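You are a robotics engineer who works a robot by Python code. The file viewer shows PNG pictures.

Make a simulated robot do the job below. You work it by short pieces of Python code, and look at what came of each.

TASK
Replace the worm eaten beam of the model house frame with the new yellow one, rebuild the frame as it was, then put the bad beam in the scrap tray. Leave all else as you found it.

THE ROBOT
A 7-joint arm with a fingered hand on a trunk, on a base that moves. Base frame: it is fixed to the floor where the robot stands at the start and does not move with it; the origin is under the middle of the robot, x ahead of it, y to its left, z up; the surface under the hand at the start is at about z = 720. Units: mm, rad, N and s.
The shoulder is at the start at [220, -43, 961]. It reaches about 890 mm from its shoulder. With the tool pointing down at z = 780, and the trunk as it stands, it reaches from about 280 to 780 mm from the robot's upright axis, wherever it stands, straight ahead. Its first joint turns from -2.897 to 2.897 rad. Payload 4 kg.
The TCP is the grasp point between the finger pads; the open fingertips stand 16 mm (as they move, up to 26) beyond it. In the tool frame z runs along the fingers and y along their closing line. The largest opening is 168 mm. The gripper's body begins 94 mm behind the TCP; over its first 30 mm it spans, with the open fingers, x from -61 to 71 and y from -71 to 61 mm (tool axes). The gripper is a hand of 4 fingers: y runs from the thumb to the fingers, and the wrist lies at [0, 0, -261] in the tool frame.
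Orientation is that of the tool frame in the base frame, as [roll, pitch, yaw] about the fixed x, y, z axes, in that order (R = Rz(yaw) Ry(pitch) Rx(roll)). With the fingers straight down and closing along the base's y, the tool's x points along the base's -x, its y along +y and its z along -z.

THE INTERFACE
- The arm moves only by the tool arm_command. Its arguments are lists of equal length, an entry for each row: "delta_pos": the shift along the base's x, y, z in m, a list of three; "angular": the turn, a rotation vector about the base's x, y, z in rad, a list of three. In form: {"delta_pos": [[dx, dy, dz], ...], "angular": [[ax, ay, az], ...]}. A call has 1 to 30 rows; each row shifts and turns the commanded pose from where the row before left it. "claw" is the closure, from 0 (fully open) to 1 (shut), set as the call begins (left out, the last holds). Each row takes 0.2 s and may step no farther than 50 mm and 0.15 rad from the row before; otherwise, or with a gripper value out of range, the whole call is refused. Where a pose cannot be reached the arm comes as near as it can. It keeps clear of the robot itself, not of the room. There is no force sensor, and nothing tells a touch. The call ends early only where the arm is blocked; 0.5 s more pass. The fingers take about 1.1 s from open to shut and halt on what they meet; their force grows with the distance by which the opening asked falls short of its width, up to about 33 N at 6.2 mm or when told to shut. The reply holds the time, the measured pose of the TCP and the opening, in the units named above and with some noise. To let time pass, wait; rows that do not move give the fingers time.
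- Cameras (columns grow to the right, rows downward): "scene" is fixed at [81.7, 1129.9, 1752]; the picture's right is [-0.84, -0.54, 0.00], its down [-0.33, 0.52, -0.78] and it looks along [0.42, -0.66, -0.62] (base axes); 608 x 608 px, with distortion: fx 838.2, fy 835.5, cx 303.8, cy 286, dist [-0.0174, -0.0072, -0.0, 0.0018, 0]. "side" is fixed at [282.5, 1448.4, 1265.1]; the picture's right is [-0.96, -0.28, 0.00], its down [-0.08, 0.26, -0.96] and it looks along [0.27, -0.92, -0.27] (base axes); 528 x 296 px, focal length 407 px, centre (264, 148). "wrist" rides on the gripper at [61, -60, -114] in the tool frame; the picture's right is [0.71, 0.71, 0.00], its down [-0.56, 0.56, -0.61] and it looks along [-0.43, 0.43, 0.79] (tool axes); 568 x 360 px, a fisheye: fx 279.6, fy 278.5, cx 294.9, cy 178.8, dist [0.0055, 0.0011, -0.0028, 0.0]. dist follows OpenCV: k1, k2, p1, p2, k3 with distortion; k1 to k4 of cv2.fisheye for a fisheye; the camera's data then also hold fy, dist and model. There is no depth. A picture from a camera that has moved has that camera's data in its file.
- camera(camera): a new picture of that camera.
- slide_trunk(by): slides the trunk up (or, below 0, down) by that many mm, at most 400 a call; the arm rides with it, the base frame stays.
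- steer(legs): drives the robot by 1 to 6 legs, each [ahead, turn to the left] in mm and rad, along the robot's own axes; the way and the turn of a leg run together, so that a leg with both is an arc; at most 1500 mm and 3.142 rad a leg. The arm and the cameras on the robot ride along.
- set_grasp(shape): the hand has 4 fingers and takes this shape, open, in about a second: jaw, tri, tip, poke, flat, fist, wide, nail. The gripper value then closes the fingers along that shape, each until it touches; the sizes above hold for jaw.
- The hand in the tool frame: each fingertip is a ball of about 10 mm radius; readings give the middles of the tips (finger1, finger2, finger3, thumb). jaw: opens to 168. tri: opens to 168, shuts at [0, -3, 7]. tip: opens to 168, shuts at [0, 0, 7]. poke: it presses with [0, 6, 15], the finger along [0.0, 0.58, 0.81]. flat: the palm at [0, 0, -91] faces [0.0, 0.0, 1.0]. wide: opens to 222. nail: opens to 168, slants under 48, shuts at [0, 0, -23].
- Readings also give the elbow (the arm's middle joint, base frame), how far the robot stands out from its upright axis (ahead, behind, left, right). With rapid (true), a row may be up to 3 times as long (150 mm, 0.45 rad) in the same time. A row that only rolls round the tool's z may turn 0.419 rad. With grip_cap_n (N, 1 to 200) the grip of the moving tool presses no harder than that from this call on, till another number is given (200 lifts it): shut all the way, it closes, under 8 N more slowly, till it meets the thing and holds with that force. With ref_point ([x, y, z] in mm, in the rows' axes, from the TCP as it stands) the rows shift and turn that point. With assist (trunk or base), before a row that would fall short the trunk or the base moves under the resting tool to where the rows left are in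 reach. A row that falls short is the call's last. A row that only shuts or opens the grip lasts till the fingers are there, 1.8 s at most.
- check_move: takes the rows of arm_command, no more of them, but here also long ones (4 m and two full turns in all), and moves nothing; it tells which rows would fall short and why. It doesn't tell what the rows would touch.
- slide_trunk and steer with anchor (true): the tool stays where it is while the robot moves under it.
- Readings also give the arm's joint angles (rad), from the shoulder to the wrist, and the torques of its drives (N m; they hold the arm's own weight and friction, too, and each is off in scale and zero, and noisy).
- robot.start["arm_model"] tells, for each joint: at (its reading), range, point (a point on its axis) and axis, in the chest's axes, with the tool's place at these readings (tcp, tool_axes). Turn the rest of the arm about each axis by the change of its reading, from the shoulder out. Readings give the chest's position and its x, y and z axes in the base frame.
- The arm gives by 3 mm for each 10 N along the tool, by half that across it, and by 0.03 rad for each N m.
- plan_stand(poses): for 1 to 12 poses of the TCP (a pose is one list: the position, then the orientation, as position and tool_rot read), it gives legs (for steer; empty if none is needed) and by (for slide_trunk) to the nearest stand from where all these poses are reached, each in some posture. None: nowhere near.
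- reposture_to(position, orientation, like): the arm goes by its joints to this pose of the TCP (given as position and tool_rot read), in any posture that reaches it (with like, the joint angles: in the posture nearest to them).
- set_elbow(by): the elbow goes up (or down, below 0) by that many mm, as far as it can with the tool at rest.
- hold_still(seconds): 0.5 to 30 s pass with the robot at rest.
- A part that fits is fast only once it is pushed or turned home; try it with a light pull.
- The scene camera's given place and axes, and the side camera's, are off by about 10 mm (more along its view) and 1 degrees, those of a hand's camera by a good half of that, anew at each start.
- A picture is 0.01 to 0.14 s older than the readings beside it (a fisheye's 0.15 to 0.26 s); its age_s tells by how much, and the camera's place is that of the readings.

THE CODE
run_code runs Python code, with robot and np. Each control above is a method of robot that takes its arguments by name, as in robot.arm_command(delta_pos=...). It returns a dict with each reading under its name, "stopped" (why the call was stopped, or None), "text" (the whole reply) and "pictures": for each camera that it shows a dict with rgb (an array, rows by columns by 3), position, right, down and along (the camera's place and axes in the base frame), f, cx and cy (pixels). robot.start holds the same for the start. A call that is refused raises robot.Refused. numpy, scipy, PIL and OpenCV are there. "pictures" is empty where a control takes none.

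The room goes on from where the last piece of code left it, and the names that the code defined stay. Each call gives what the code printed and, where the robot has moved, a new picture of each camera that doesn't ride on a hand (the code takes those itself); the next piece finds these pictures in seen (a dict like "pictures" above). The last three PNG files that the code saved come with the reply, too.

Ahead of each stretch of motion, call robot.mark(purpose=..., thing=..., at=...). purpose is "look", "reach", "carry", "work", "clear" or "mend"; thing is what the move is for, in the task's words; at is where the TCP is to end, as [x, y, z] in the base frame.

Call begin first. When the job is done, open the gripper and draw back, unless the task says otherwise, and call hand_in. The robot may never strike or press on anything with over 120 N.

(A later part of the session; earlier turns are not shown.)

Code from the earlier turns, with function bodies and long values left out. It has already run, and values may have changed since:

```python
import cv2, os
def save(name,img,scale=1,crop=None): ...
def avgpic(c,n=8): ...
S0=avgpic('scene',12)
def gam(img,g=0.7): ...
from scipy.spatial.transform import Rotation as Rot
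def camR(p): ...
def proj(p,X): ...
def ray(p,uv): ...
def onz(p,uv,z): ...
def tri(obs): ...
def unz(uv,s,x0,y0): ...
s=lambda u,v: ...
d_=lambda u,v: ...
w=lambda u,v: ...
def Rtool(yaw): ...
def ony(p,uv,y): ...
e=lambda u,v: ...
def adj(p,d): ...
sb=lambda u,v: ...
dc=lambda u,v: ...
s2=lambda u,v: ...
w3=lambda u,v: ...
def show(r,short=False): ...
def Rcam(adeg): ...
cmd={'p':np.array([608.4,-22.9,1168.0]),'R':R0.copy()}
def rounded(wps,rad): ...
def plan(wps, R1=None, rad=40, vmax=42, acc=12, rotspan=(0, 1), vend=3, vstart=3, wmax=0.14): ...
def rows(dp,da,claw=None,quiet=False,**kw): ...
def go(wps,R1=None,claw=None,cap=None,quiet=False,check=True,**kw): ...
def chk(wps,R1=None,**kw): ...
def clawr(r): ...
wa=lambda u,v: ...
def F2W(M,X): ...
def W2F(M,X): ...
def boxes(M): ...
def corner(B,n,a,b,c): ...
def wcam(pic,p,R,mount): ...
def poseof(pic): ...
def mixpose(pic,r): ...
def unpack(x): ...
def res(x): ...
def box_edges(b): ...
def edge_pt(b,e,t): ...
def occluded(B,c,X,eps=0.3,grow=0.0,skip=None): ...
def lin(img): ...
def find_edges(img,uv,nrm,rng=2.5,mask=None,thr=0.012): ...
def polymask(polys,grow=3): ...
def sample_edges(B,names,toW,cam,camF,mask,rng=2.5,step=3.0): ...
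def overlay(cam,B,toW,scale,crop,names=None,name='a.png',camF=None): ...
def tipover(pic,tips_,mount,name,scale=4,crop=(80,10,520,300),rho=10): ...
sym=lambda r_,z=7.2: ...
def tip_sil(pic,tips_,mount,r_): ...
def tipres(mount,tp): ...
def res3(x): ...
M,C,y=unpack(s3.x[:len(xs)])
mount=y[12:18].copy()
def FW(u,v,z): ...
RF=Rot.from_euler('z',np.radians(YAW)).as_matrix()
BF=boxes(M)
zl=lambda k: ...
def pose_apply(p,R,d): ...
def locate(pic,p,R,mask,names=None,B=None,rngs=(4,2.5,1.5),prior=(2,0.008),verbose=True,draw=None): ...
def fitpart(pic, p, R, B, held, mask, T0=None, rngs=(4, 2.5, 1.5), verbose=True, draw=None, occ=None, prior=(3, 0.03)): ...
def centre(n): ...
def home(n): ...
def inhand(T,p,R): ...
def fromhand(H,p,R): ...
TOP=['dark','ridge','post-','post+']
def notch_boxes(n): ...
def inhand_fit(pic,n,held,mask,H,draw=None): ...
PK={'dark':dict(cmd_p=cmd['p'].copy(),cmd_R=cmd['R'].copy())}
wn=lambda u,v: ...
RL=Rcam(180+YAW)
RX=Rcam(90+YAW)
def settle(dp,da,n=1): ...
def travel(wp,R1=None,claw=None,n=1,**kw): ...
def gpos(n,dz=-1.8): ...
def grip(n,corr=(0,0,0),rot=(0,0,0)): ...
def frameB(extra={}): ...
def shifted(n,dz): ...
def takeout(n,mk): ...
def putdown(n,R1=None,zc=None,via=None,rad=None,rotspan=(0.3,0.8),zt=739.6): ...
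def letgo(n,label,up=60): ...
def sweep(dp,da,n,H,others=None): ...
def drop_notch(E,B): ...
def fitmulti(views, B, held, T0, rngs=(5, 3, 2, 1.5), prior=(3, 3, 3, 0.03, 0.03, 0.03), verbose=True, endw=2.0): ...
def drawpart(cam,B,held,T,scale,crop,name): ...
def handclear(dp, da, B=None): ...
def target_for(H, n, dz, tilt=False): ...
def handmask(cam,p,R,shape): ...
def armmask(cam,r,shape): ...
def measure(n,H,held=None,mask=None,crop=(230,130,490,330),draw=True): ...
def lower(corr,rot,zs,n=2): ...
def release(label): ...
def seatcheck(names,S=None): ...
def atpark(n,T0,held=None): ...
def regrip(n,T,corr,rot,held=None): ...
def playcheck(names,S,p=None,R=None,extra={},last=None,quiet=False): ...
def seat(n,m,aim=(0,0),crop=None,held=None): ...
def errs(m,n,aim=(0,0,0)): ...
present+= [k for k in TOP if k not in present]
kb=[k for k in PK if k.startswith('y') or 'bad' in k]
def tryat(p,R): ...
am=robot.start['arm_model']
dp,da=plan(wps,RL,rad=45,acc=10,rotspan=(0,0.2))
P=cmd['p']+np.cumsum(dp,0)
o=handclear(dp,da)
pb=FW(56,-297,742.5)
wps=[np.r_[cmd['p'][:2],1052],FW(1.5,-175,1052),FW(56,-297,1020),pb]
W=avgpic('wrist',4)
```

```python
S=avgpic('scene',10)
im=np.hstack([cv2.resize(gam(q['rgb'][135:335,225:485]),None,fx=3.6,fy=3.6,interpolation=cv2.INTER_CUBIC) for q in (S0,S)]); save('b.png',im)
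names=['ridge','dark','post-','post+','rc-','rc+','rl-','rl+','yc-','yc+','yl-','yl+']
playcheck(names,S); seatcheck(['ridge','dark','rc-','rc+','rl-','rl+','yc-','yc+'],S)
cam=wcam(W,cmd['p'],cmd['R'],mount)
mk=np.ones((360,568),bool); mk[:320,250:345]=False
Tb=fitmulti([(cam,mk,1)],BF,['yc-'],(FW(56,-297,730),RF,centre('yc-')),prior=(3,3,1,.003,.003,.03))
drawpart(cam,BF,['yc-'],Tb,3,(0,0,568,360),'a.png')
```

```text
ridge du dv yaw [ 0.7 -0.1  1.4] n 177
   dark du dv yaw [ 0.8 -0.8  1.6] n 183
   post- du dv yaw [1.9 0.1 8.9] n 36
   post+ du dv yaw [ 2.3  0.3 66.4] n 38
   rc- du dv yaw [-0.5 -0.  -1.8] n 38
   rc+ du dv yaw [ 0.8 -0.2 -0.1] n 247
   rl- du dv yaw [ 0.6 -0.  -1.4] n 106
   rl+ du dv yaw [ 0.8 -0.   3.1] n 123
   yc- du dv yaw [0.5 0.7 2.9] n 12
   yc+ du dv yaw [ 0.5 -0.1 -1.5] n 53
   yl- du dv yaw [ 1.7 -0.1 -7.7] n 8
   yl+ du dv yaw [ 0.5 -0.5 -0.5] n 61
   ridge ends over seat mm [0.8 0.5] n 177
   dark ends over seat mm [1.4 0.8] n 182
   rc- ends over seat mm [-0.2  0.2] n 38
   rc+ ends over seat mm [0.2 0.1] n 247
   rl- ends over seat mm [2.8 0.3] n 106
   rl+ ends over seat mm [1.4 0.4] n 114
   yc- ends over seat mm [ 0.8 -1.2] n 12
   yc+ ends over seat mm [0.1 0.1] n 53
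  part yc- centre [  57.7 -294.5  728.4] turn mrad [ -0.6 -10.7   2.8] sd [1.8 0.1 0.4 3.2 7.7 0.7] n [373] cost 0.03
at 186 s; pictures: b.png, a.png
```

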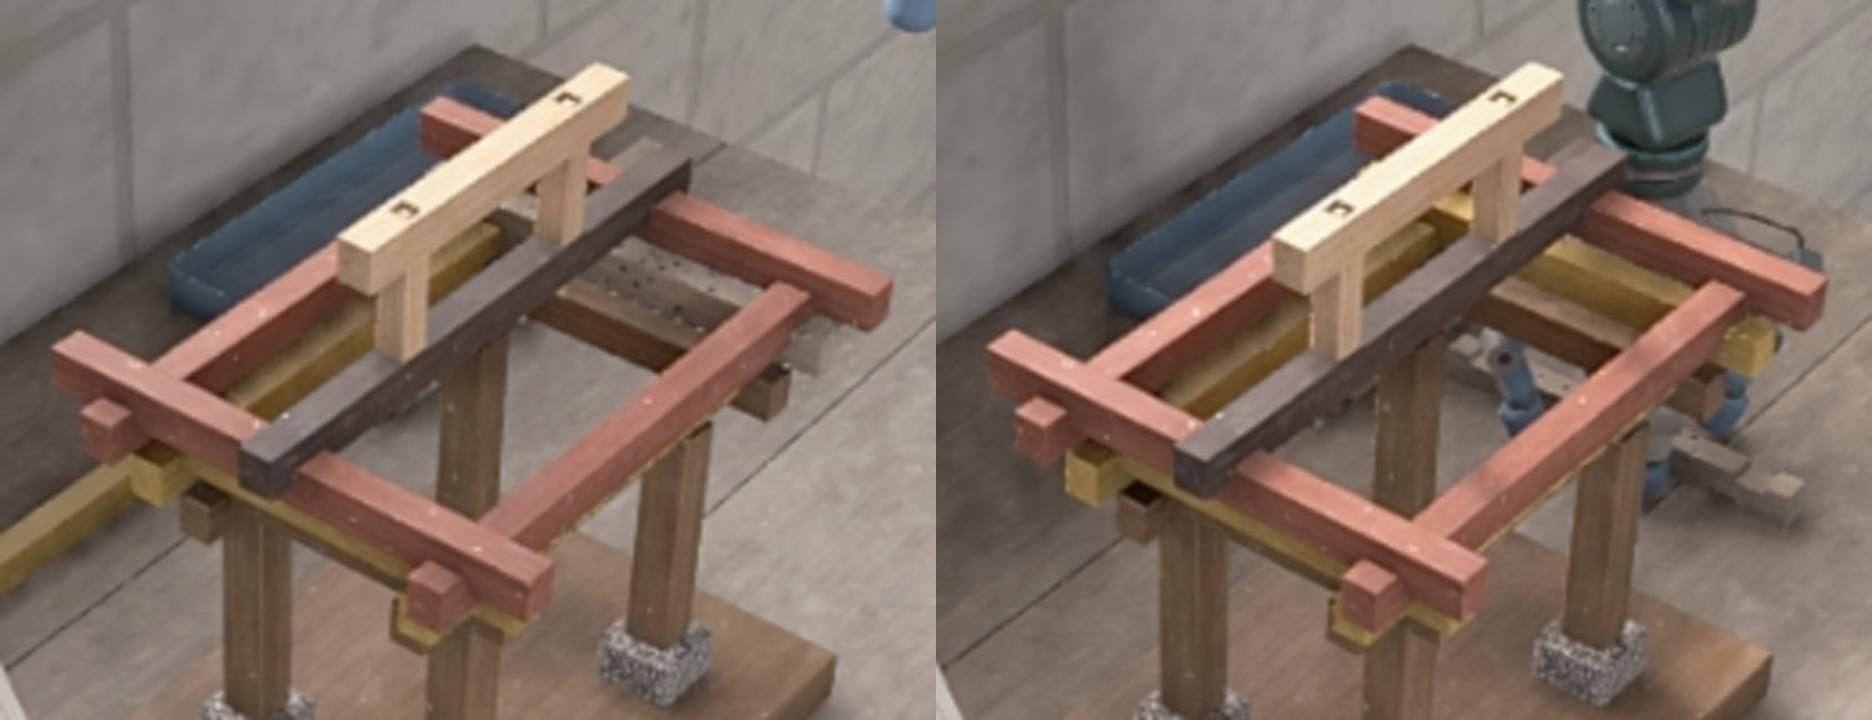

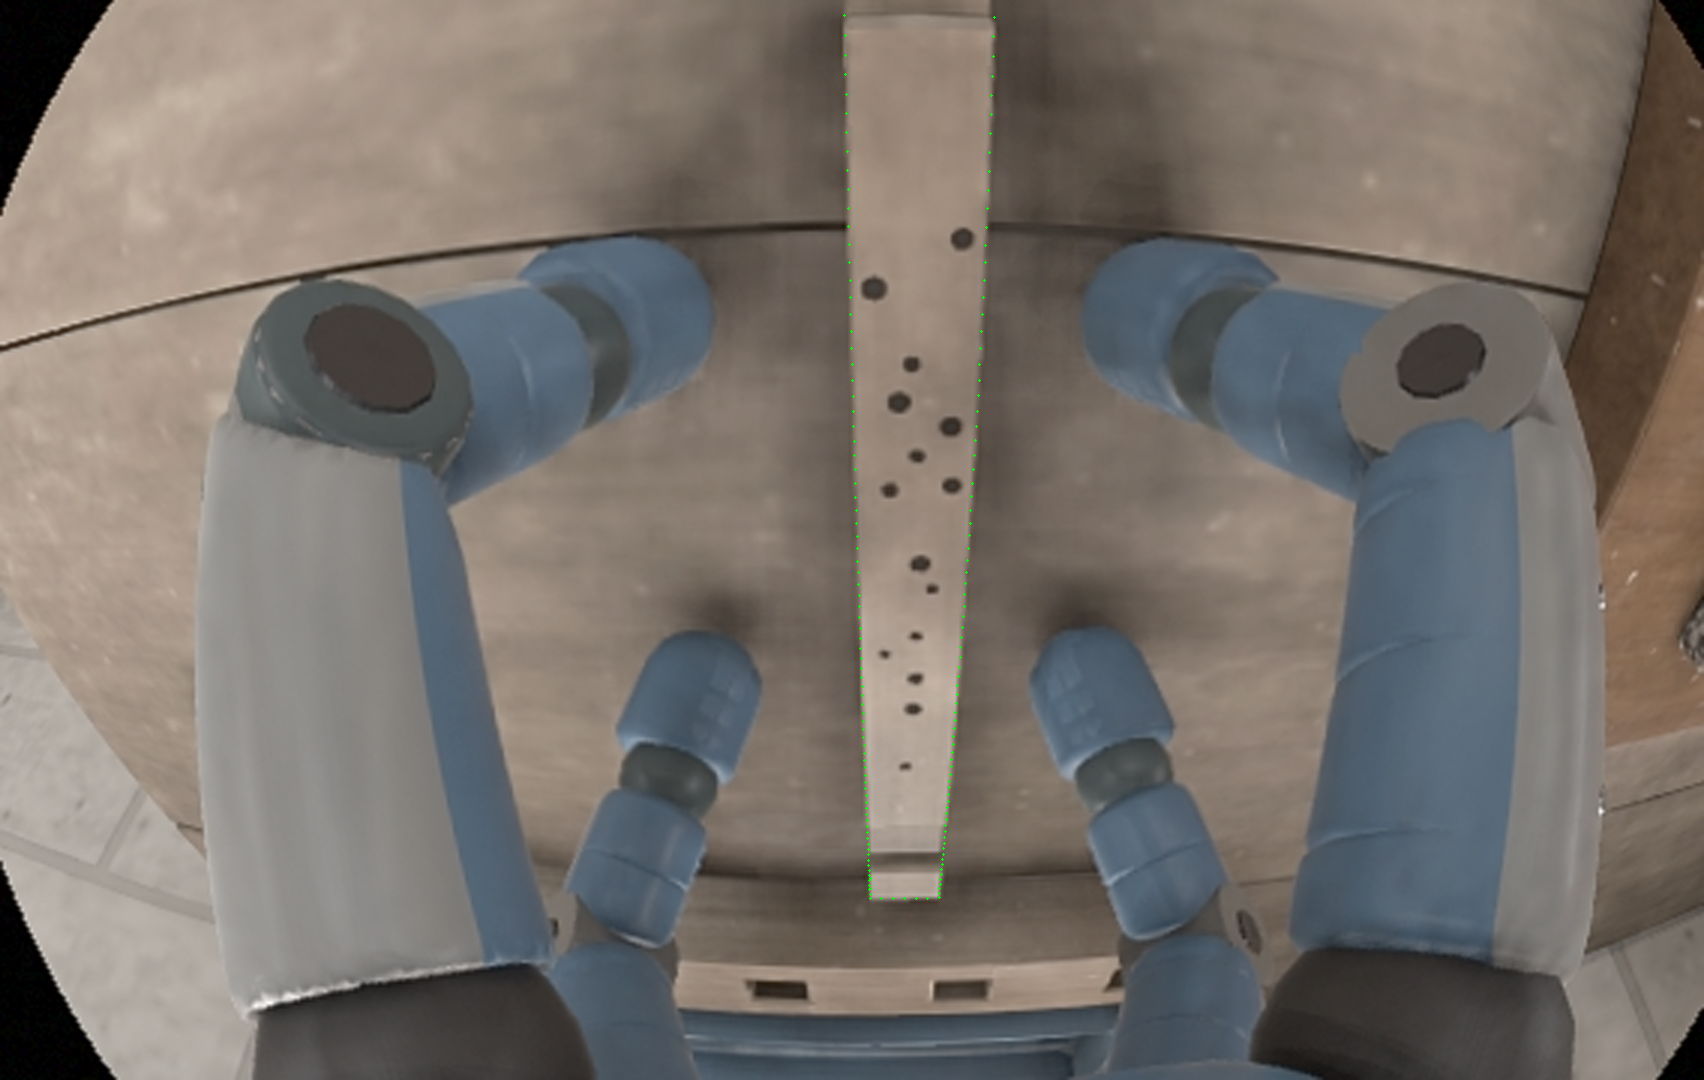

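```python
seatcheck(['ridge','dark','rc-','rc+','rl-','rl+','yc-','yc+'],S0)
playcheck(['ridge','dark','rc-','rc+','rl-','rl+'],S0)
def pair(crop,k):
    x0,y0,x1,y1=crop
    return np.hstack([cv2.resize(gam(q['rgb'][y0:y1,x0:x1]),None,fx=k,fy=k,interpolation=cv2.INTER_CUBIC) for q in (S0,S)])
save('a.png',pair((400,170,480,250),11)); save('b.png',pair((325,255,395,325),12))
D=avgpic('side',10)
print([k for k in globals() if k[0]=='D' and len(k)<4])
im=np.hstack([cv2.resize(gam(q['rgb'][85:165,215:330]),None,fx=8,fy=8,interpolation=cv2.INTER_CUBIC) for q in (globals().get('D0',robot.start['pictures']['side']),D)]); save('c.png',im)
```

```text
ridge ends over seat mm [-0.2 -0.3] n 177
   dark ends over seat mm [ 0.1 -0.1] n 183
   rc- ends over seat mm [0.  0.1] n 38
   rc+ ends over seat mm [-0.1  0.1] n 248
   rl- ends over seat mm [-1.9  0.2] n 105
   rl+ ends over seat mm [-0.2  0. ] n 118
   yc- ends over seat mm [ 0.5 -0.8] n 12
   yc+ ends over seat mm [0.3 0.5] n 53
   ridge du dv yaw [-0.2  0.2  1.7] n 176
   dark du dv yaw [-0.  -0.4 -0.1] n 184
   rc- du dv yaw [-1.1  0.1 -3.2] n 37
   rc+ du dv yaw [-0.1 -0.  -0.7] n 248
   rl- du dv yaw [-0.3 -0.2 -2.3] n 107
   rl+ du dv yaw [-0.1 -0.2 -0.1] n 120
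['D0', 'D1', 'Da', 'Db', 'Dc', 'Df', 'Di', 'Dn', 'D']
at 186 s; pictures: a.png, b.png, c.png
```

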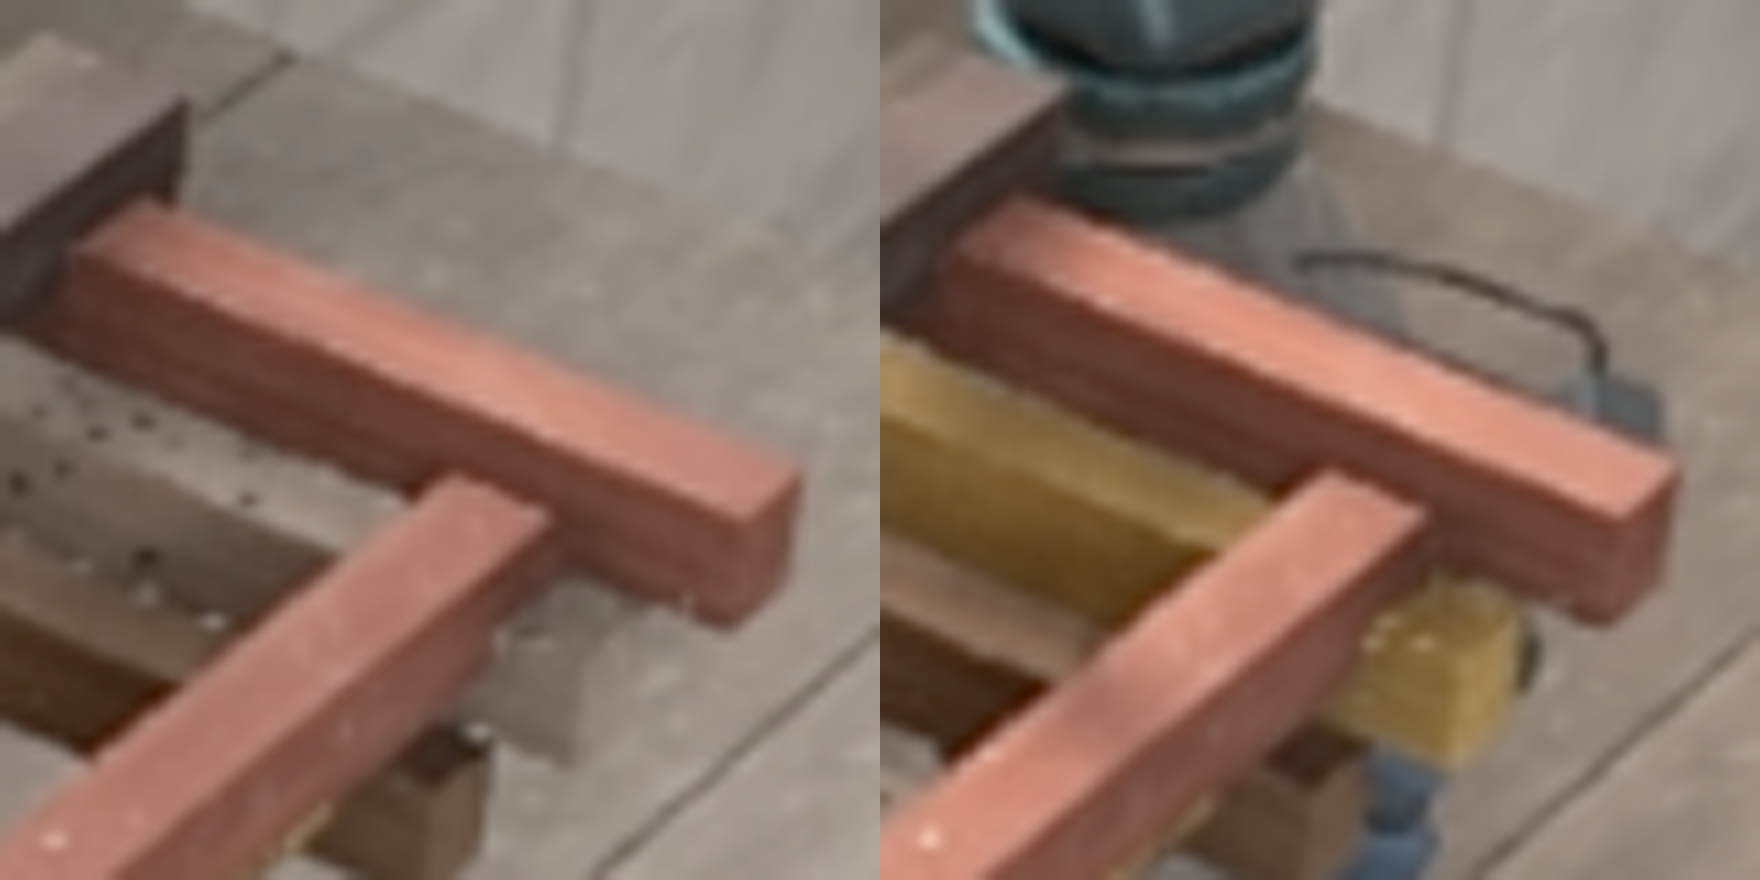

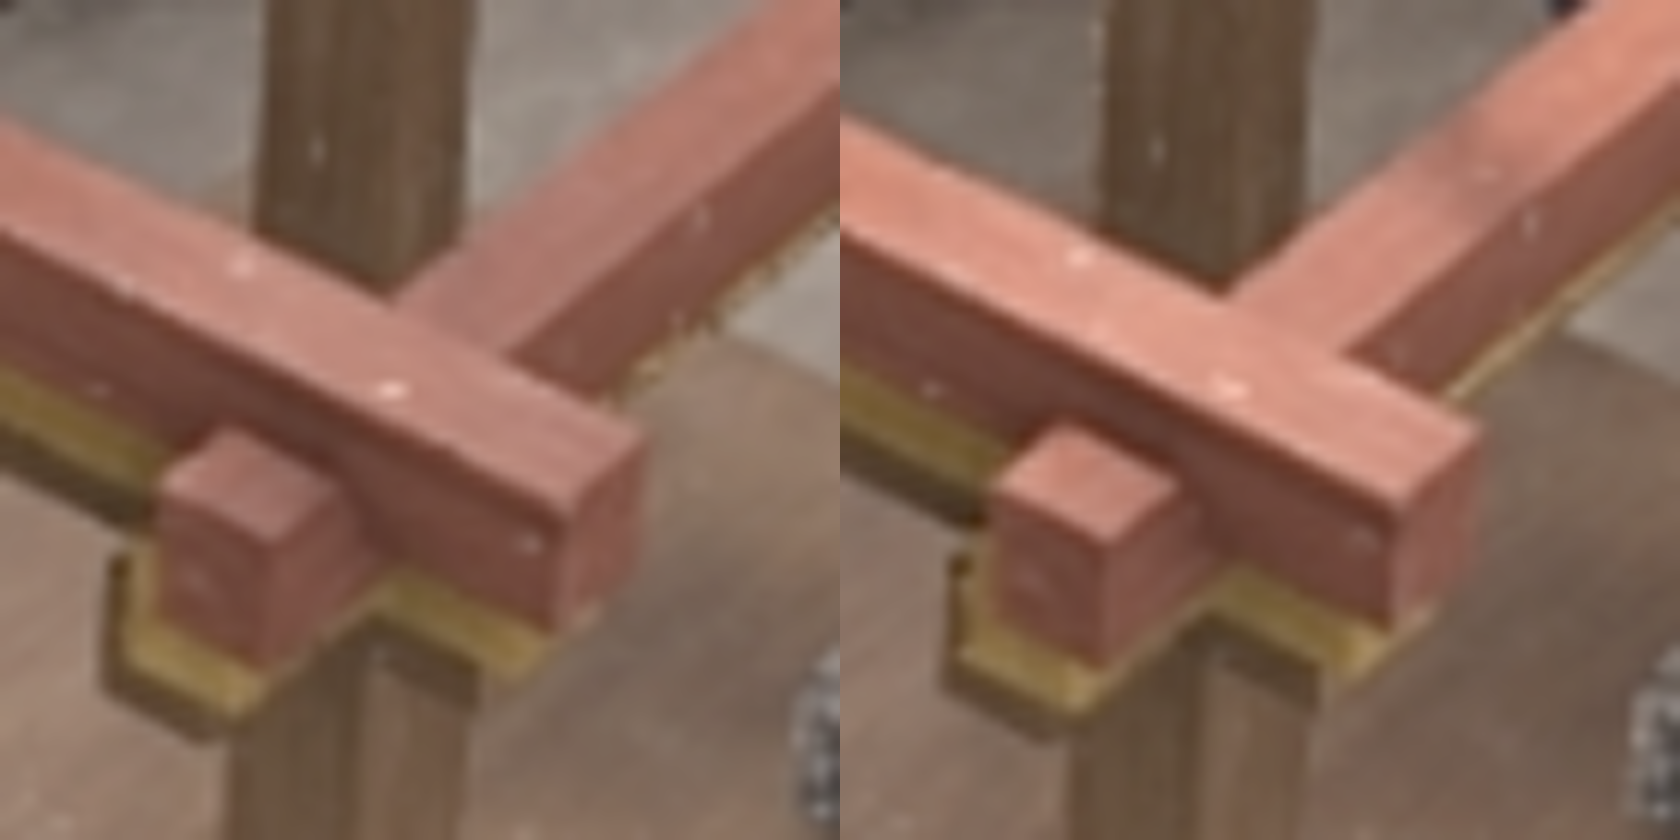

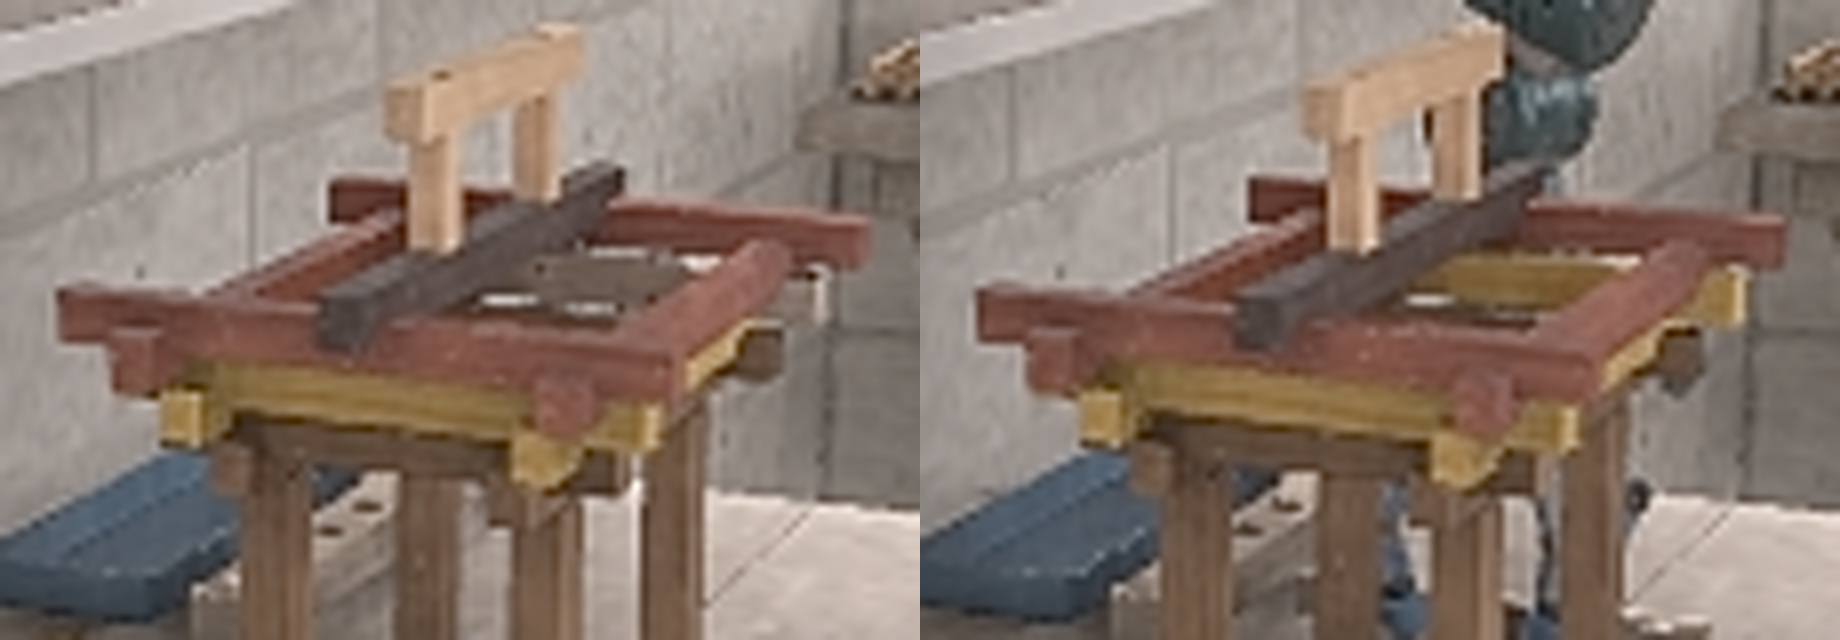

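```python
r=rows([RF@np.array([1.2,2.4,-1.0])]+[[0,0,0]]*8,[[0,0,0]]*9,claw=1.0,grip_cap_n=14)
W=avgpic('wrist',4); cam=wcam(W,cmd['p'],cmd['R'],mount)
mk=np.ones((360,568),bool); mk[:90,250:345]=False; mk[170:200,250:345]=False; mk[240:320,250:345]=False
Tb=fitmulti([(cam,mk,1)],BF,['yc-'],Tb,prior=(3,3,1,.003,.003,.03))
drawpart(cam,BF,['yc-'],Tb,3,(0,0,568,360),'a.png'); H=inhand(Tb,cmd['p'],cmd['R']); print(H[0])
tilt=6
RT=Rot.from_rotvec(RF@np.array([0,-np.radians(tilt),0])).as_matrix()@Rot.from_euler('z',np.pi/2).as_matrix()@RL
ptr=FW(319,-356,785)
wps=[np.r_[cmd['p'][:2],810],np.r_[ptr[:2],810],ptr]
kw=dict(rad=35,acc=9,vmax=38,rotspan=(0.1,0.9))
dp,da=plan(wps,RT,**kw); o=handclear(dp,da); chk(wps,RT,**kw); chk(wps+[FW(321,-356,742)],RT,rad=35,acc=9,vmax=38,rotspan=(0.1,0.8))
p=cmd['p'].copy(); R=cmd['R'].copy()
for a,w_ in zip(dp,da):
    p=p+a; R=Rot.from_rotvec(w_).as_matrix()@R; t,Q,c=fromhand(H,p,R)
    print(W2F(M,p)[0].round(),W2F(M,np.array([t+Q@[115,0,-11],t+Q@[-115,0,-11]])).round().ravel())
```

```text
t 188.2 pos [638.7, -164.8, 741.2] rot [-3.138, -0.007, 2.242] open 42.5 stopped None
  tips [[40.0, 0.5, 6.7], [-0.3, 23.9, 7.0], [-42.7, -0.6, 5.3], [0.1, -25.0, 7.4]]
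  q [0.443, -0.117, 0.489, 2.278, 0.0, 0.382, -0.998] elbow [508.3, -122.0, 1255.4] chest [151.7, -0.2, 1040.9]
  tau [-0.07, -0.04, -10.38, -3.23, 0.07, 0.08, 0.0]
  rows 9 cmd [ 637.7 -162.9  741.5] perr [ 1.  -1.9 -0.3] rerr mrad [3.3 7.2 1.7]
  part yc- centre [  57.9 -294.2  727.7] turn mrad [ -0.7 -10.1   2.4] sd [1.  0.1 0.4 3.  2.9 0.7] n [222] cost 0.03
[-0.2  0.8 13.8]
clearance cam/body/neck/wrist [125.8  85.6  98.7  84.9] knuckles 78.0 tips 91.0
18 every row is in reach
fingertips at the last pose, as now bent (base frame): [[860.0, -280.0, 774.0], [877.0, -236.0, 775.0], [925.0, -228.0, 780.0], [907.0, -275.0, 778.0]]
19 every row is in reach
fingertips at the last pose, as now bent (base frame): [[862.0, -280.0, 731.0], [879.0, -236.0, 731.0], [927.0, -229.0, 737.0], [909.0, -275.0, 735.0]]
[  57. -295.  749.] [ 173. -294.  725.  -57. -294.  723.]
[  57. -295.  764.] [ 173. -294.  741.  -57. -294.  739.]
[  59. -295.  789.] [ 175. -293.  765.  -55. -296.  763.]
[  78. -300.  808.] [ 193. -287.  785.  -35. -311.  782.]
[  99. -304.  810.] [ 212. -277.  788.  -11. -332.  783.]
[ 117. -309.  810.] [ 224. -266.  788.   11. -351.  782.]
[ 134. -313.  810.] [ 235. -256.  789.   35. -369.  782.]
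[ 151. -317.  810.] [ 244. -247.  789.   61. -386.  782.]
[ 168. -321.  810.] [ 251. -239.  789.   88. -402.  782.]
[ 185. -325.  810.] [ 256. -232.  789.  118. -416.  782.]
[ 202. -329.  810.] [ 260. -228.  789.  148. -429.  782.]
[ 219. -333.  810.] [ 263. -225.  788.  179. -439.  782.]
[ 237. -337.  810.] [ 266. -224.  788.  212. -448.  783.]
[ 258. -342.  810.] [ 272. -227.  787.  248. -455.  784.]
[ 286. -348.  810.] [ 289. -233.  786.  288. -463.  784.]
[ 309. -354.  805.] [ 311. -238.  781.  312. -468.  779.]
[ 318. -356.  792.] [ 320. -240.  769.  321. -470.  766.]
[ 319. -356.  785.] [ 321. -240.  761.  322. -470.  759.]
at 188 s; pictures: scene, side, a.png
```

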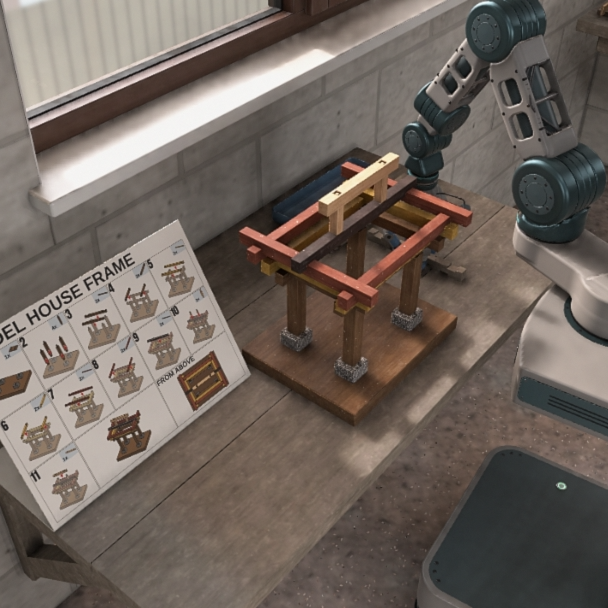

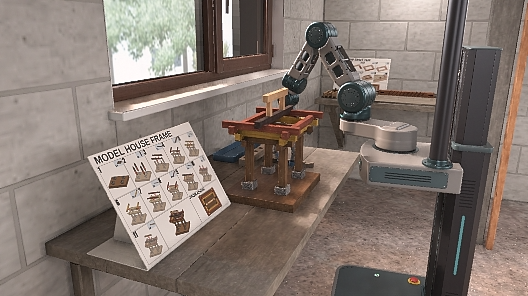

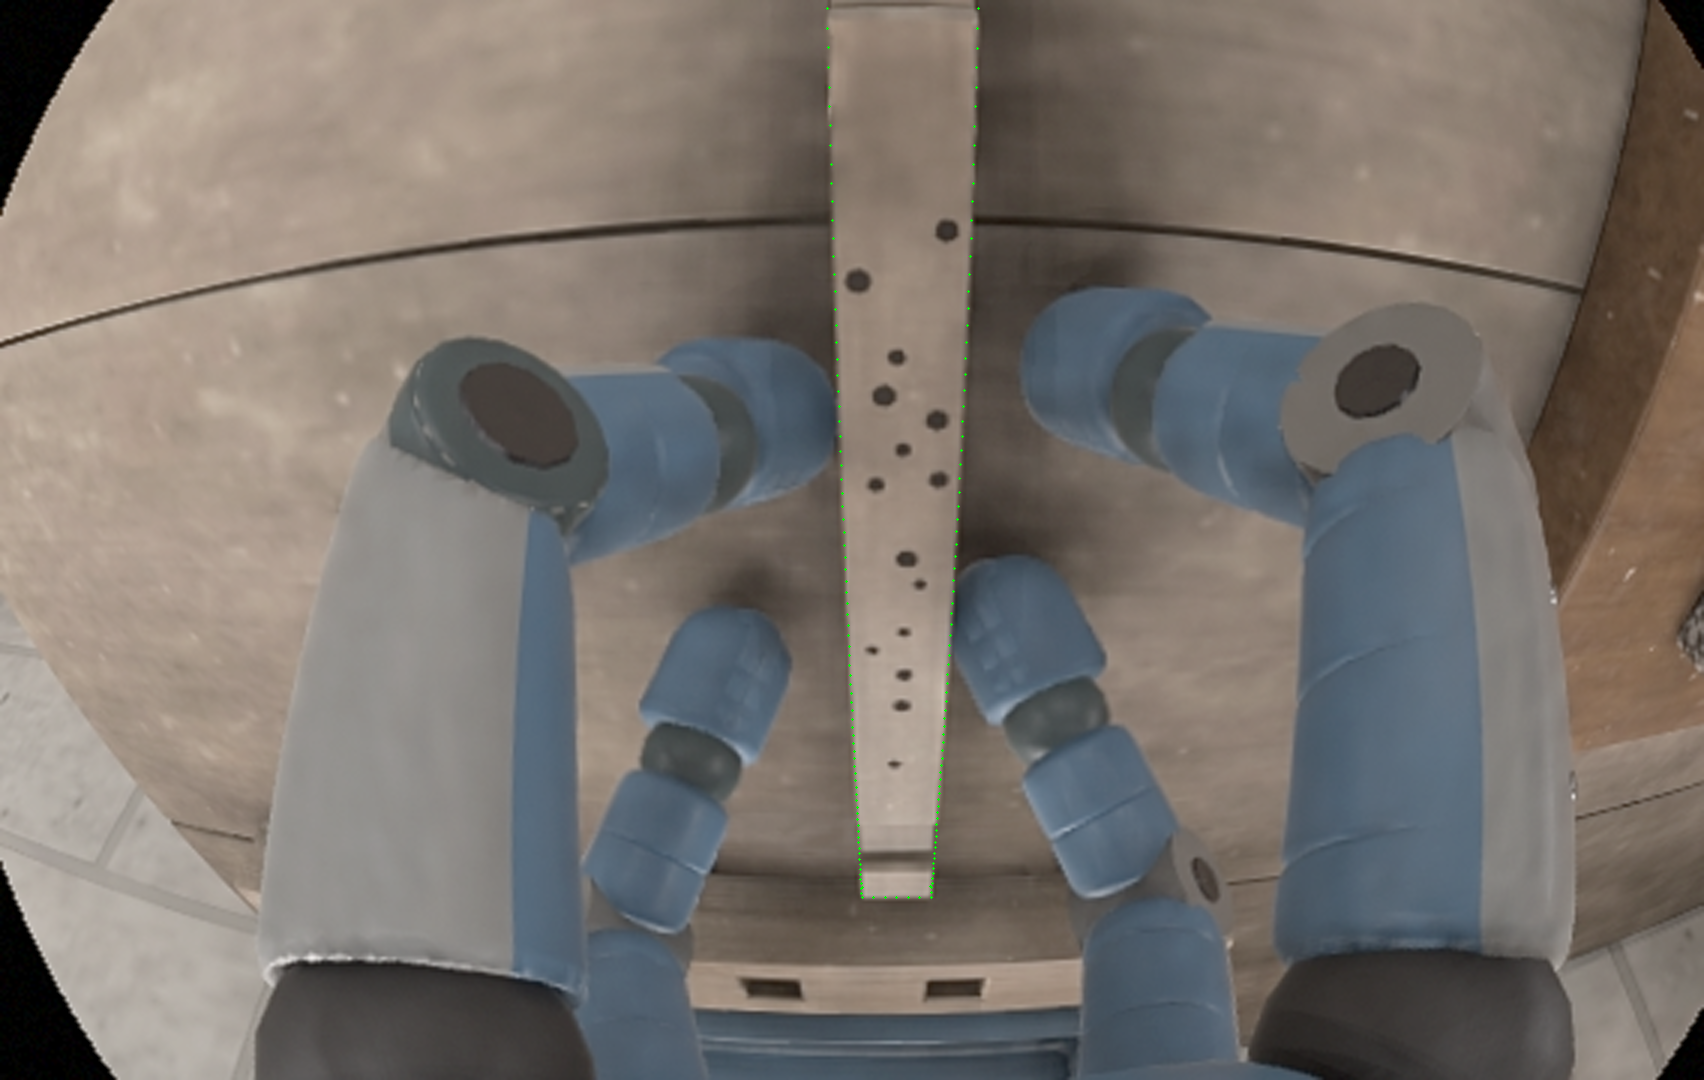

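```python
r=rows([[0,0,0]]*4,[[0,0,0]]*4)
W=avgpic('wrist',3); save('a.png',gam(W['rgb']),2)
```

```text
t 189.1 pos [638.7, -164.9, 741.1] rot [-3.138, -0.007, 2.242] open 37.4 stopped None
  tips [[26.9, 0.0, 4.1], [-0.4, 18.4, 3.8], [-30.6, 0.9, 4.3], [-0.4, -19.6, 5.1]]
  q [0.443, -0.117, 0.489, 2.278, 0.0, 0.38, -0.998] elbow [508.3, -122.0, 1255.4] chest [151.7, -0.2, 1040.9]
  tau [-0.22, -0.11, -10.46, -3.45, 0.04, 0.13, 0.02]
  rows 4 cmd [ 637.7 -162.9  741.5] perr [ 1.  -2.  -0.4] rerr mrad [3.3 7.2 1.7]
at 189 s; pictures: scene, side, a.png
```

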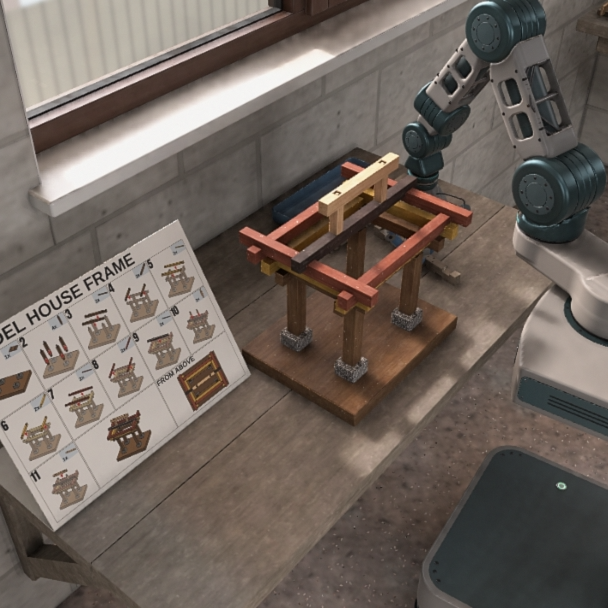

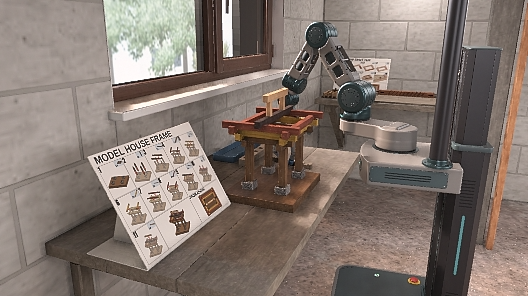

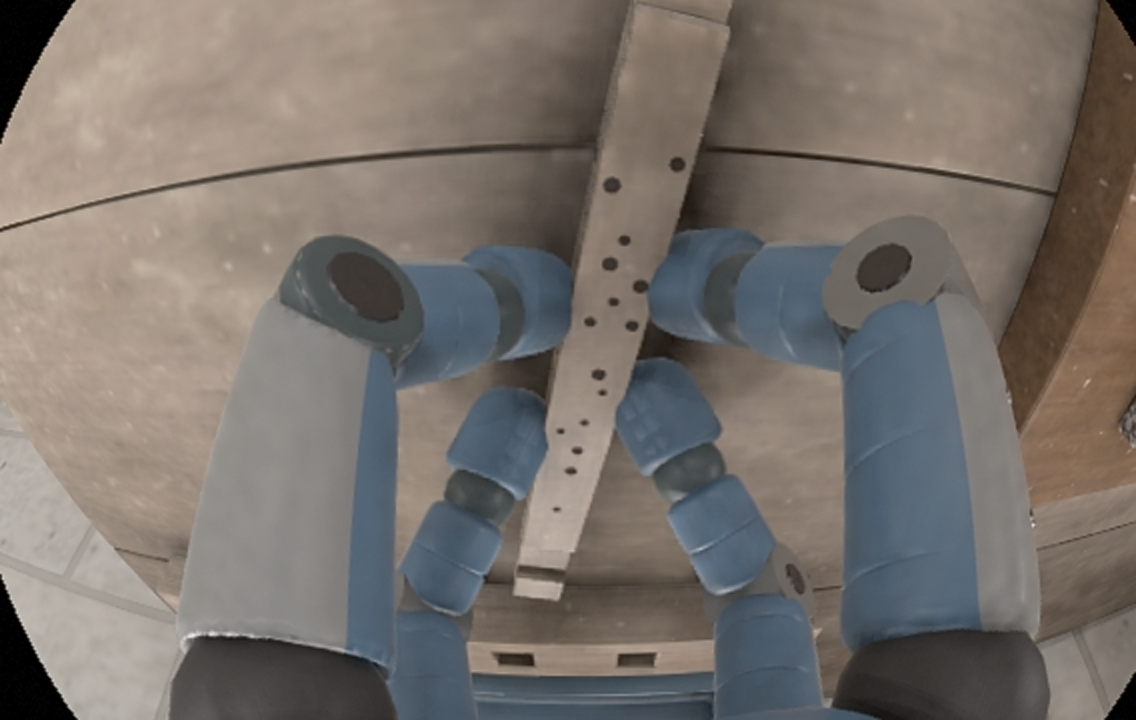

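```python
W=avgpic('wrist',4); cam=wcam(W,cmd['p'],cmd['R'],mount)
mk=np.ones((360,568),bool); mk[:110,270:385]=False; mk[168:182,262:335]=False; mk[250:310,248:305]=False
T0=(Tb[0],RF@Rot.from_euler('z',-0.19).as_matrix(),Tb[2])
Tb2=fitmulti([(cam,mk,1)],BF,['yc-'],T0,prior=(3,3,1,.003,.003,.1),rngs=(8,5,3,2))
drawpart(cam,BF,['yc-'],Tb2,3,(0,0,568,360),'a.png'); H=inhand(Tb2,cmd['p'],cmd['R']); print(H[0])
```

```text
part yc- centre [  61.9 -296.1  727.6] turn mrad [   0.7   -1.2 -194. ] sd [1.3 0.2 0.5 2.8 3.5 1. ] n [211] cost 0.07
[-4.4  2.3 13.9]
at 189 s; pictures: a.png
```

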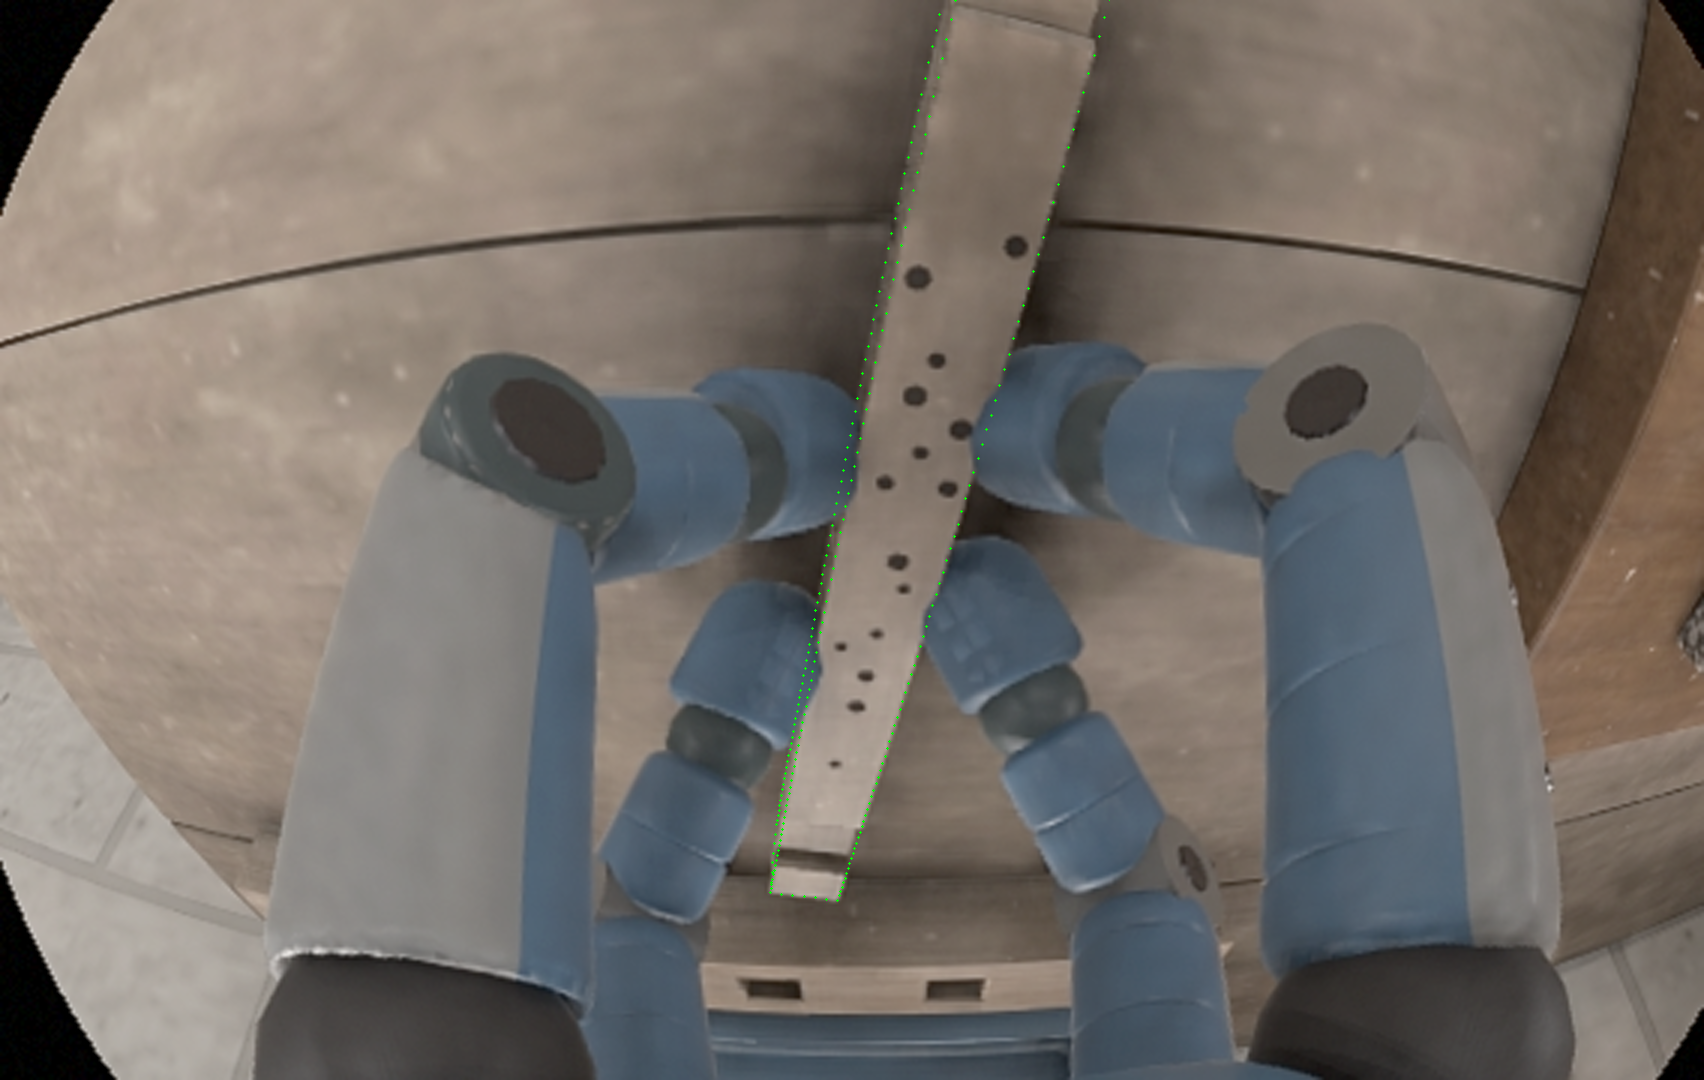

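```python
for ang in (np.pi/2+0.194,-np.pi/2+0.194):
    RT=Rot.from_rotvec(RF@np.array([0,-np.radians(tilt),0])).as_matrix()@Rot.from_euler('z',ang).as_matrix()@cmd['R']
    ptr=FW(321,-356,772)-RT@H[0]
    wps=[np.r_[cmd['p'][:2],812],np.r_[ptr[:2],812],ptr]
    kw=dict(rad=35,acc=9,vmax=36,rotspan=(0.15,0.9))
    dp,da=plan(wps,RT,**kw); o=handclear(dp,da); chk(wps,RT,**kw); chk(wps+[ptr-[0,0,42]],RT,rad=35,acc=9,vmax=38,rotspan=(0.1,0.8))
    p=cmd['p'].copy(); R=cmd['R'].copy()
    for a,w_ in zip(dp,da):
        p=p+a; R=Rot.from_rotvec(w_).as_matrix()@R; t,Q,c=fromhand(H,p,R)
        if ang<0: print(W2F(M,p)[0].round(),W2F(M,np.array([t+Q@[115,0,-11],t+Q@[-115,0,-11]])).round().ravel())
```

```text
clearance cam/body/neck/wrist [124.8  85.4  98.7  84.9] knuckles 78.0 tips 91.0
20 every row is in reach
fingertips at the last pose, as now bent (base frame): [[873.0, -280.0, 779.0], [877.0, -248.0, 778.0], [911.0, -236.0, 782.0], [906.0, -272.0, 781.0]]
21 every row is in reach
fingertips at the last pose, as now bent (base frame): [[874.0, -281.0, 736.0], [877.0, -249.0, 736.0], [911.0, -237.0, 740.0], [906.0, -273.0, 739.0]]
clearance cam/body/neck/wrist [74.7 85.7 98.7 84.9] knuckles 78.0 tips 91.0
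17 every row is in reach
fingertips at the last pose, as now bent (base frame): [[910.0, -230.0, 782.0], [907.0, -262.0, 782.0], [873.0, -274.0, 778.0], [878.0, -237.0, 778.0]]
18 every row is in reach
fingertips at the last pose, as now bent (base frame): [[910.0, -229.0, 740.0], [906.0, -262.0, 740.0], [873.0, -274.0, 736.0], [878.0, -237.0, 735.0]]
[  57. -295.  749.] [ 175. -318.  724.  -51. -274.  724.]
[  57. -295.  765.] [ 175. -318.  740.  -51. -274.  740.]
[  59. -295.  789.] [ 176. -319.  765.  -50. -274.  764.]
[  80. -299.  811.] [ 196. -328.  786.  -27. -274.  785.]
[ 105. -305.  812.] [ 217. -348.  788.    3. -266.  786.]
[ 125. -309.  812.] [ 230. -367.  789.   29. -256.  786.]
[ 143. -313.  812.] [ 240. -385.  789.   56. -247.  785.]
[ 162. -317.  812.] [ 248. -401.  789.   84. -240.  785.]
[ 181. -321.  812.] [ 255. -416.  789.  115. -234.  785.]
[ 199. -325.  812.] [ 260. -429.  789.  146. -229.  785.]
[ 218. -329.  812.] [ 264. -440.  789.  179. -227.  785.]
[ 237. -333.  812.] [ 267. -449.  789.  212. -226.  786.]
[ 259. -338.  812.] [ 273. -457.  788.  249. -228.  786.]
[ 288. -344.  812.] [ 291. -464.  787.  288. -234.  787.]
[ 311. -349.  806.] [ 313. -469.  781.  313. -239.  781.]
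[ 319. -351.  793.] [ 321. -471.  768.  321. -241.  768.]
[ 320. -351.  786.] [ 322. -471.  761.  322. -241.  761.]
at 189 s; pictures: scene, side
```

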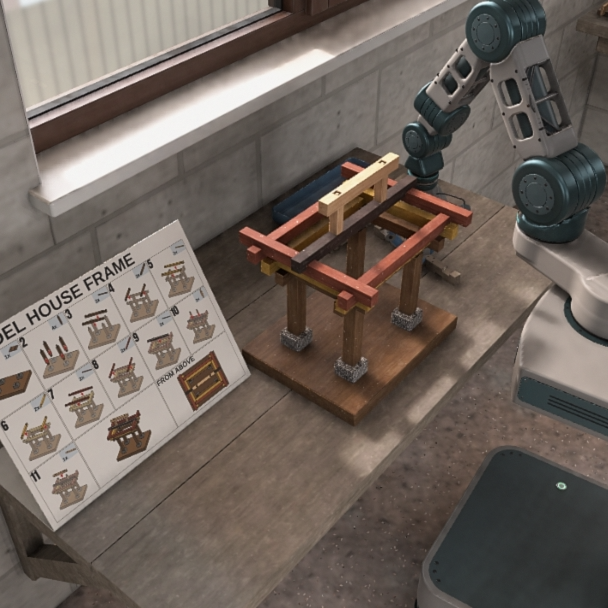

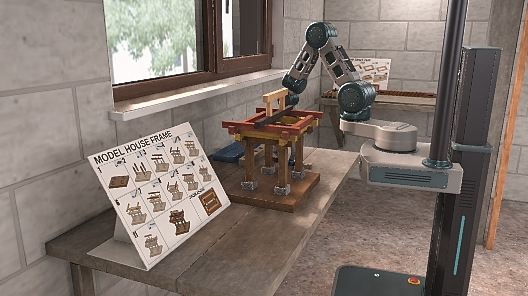

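```python
robot.mark(purpose='carry',thing='bad beam',at=(ptr-[0,0,40]).tolist())
r=travel(wps,RT,n=2,rad=35,acc=8,vmax=32,rotspan=(0.15,0.88))
W=avgpic('wrist',4); save('a.png',gam(W['rgb']),3)
S=avgpic('scene',6); save('b.png',gam(S['rgb']),6,(240,100,420,260))
```

```text
t 193.6 pos [893.0, -250.3, 782.6] rot [3.052, -0.058, 0.869] open 36.6 stopped None
  tips [[26.6, 0.4, 3.6], [0.4, 18.6, 5.2], [-29.8, -0.3, 4.7], [-0.4, -19.6, 5.1]]
  q [0.309, 0.077, 1.138, 0.822, -0.059, 1.079, 0.37] elbow [604.1, -147.1, 1118.0] chest [151.7, -0.3, 1040.9]
  tau [-0.2, -0.14, -18.76, -6.48, -0.06, -0.17, 0.01]
  rows 20 cmd [ 892.3 -249.4  785.9] perr [ 0.7 -0.9 -3.3] rerr mrad [-1.9 -1.7  2.8]
at 194 s; pictures: scene, side, a.png, b.png
```

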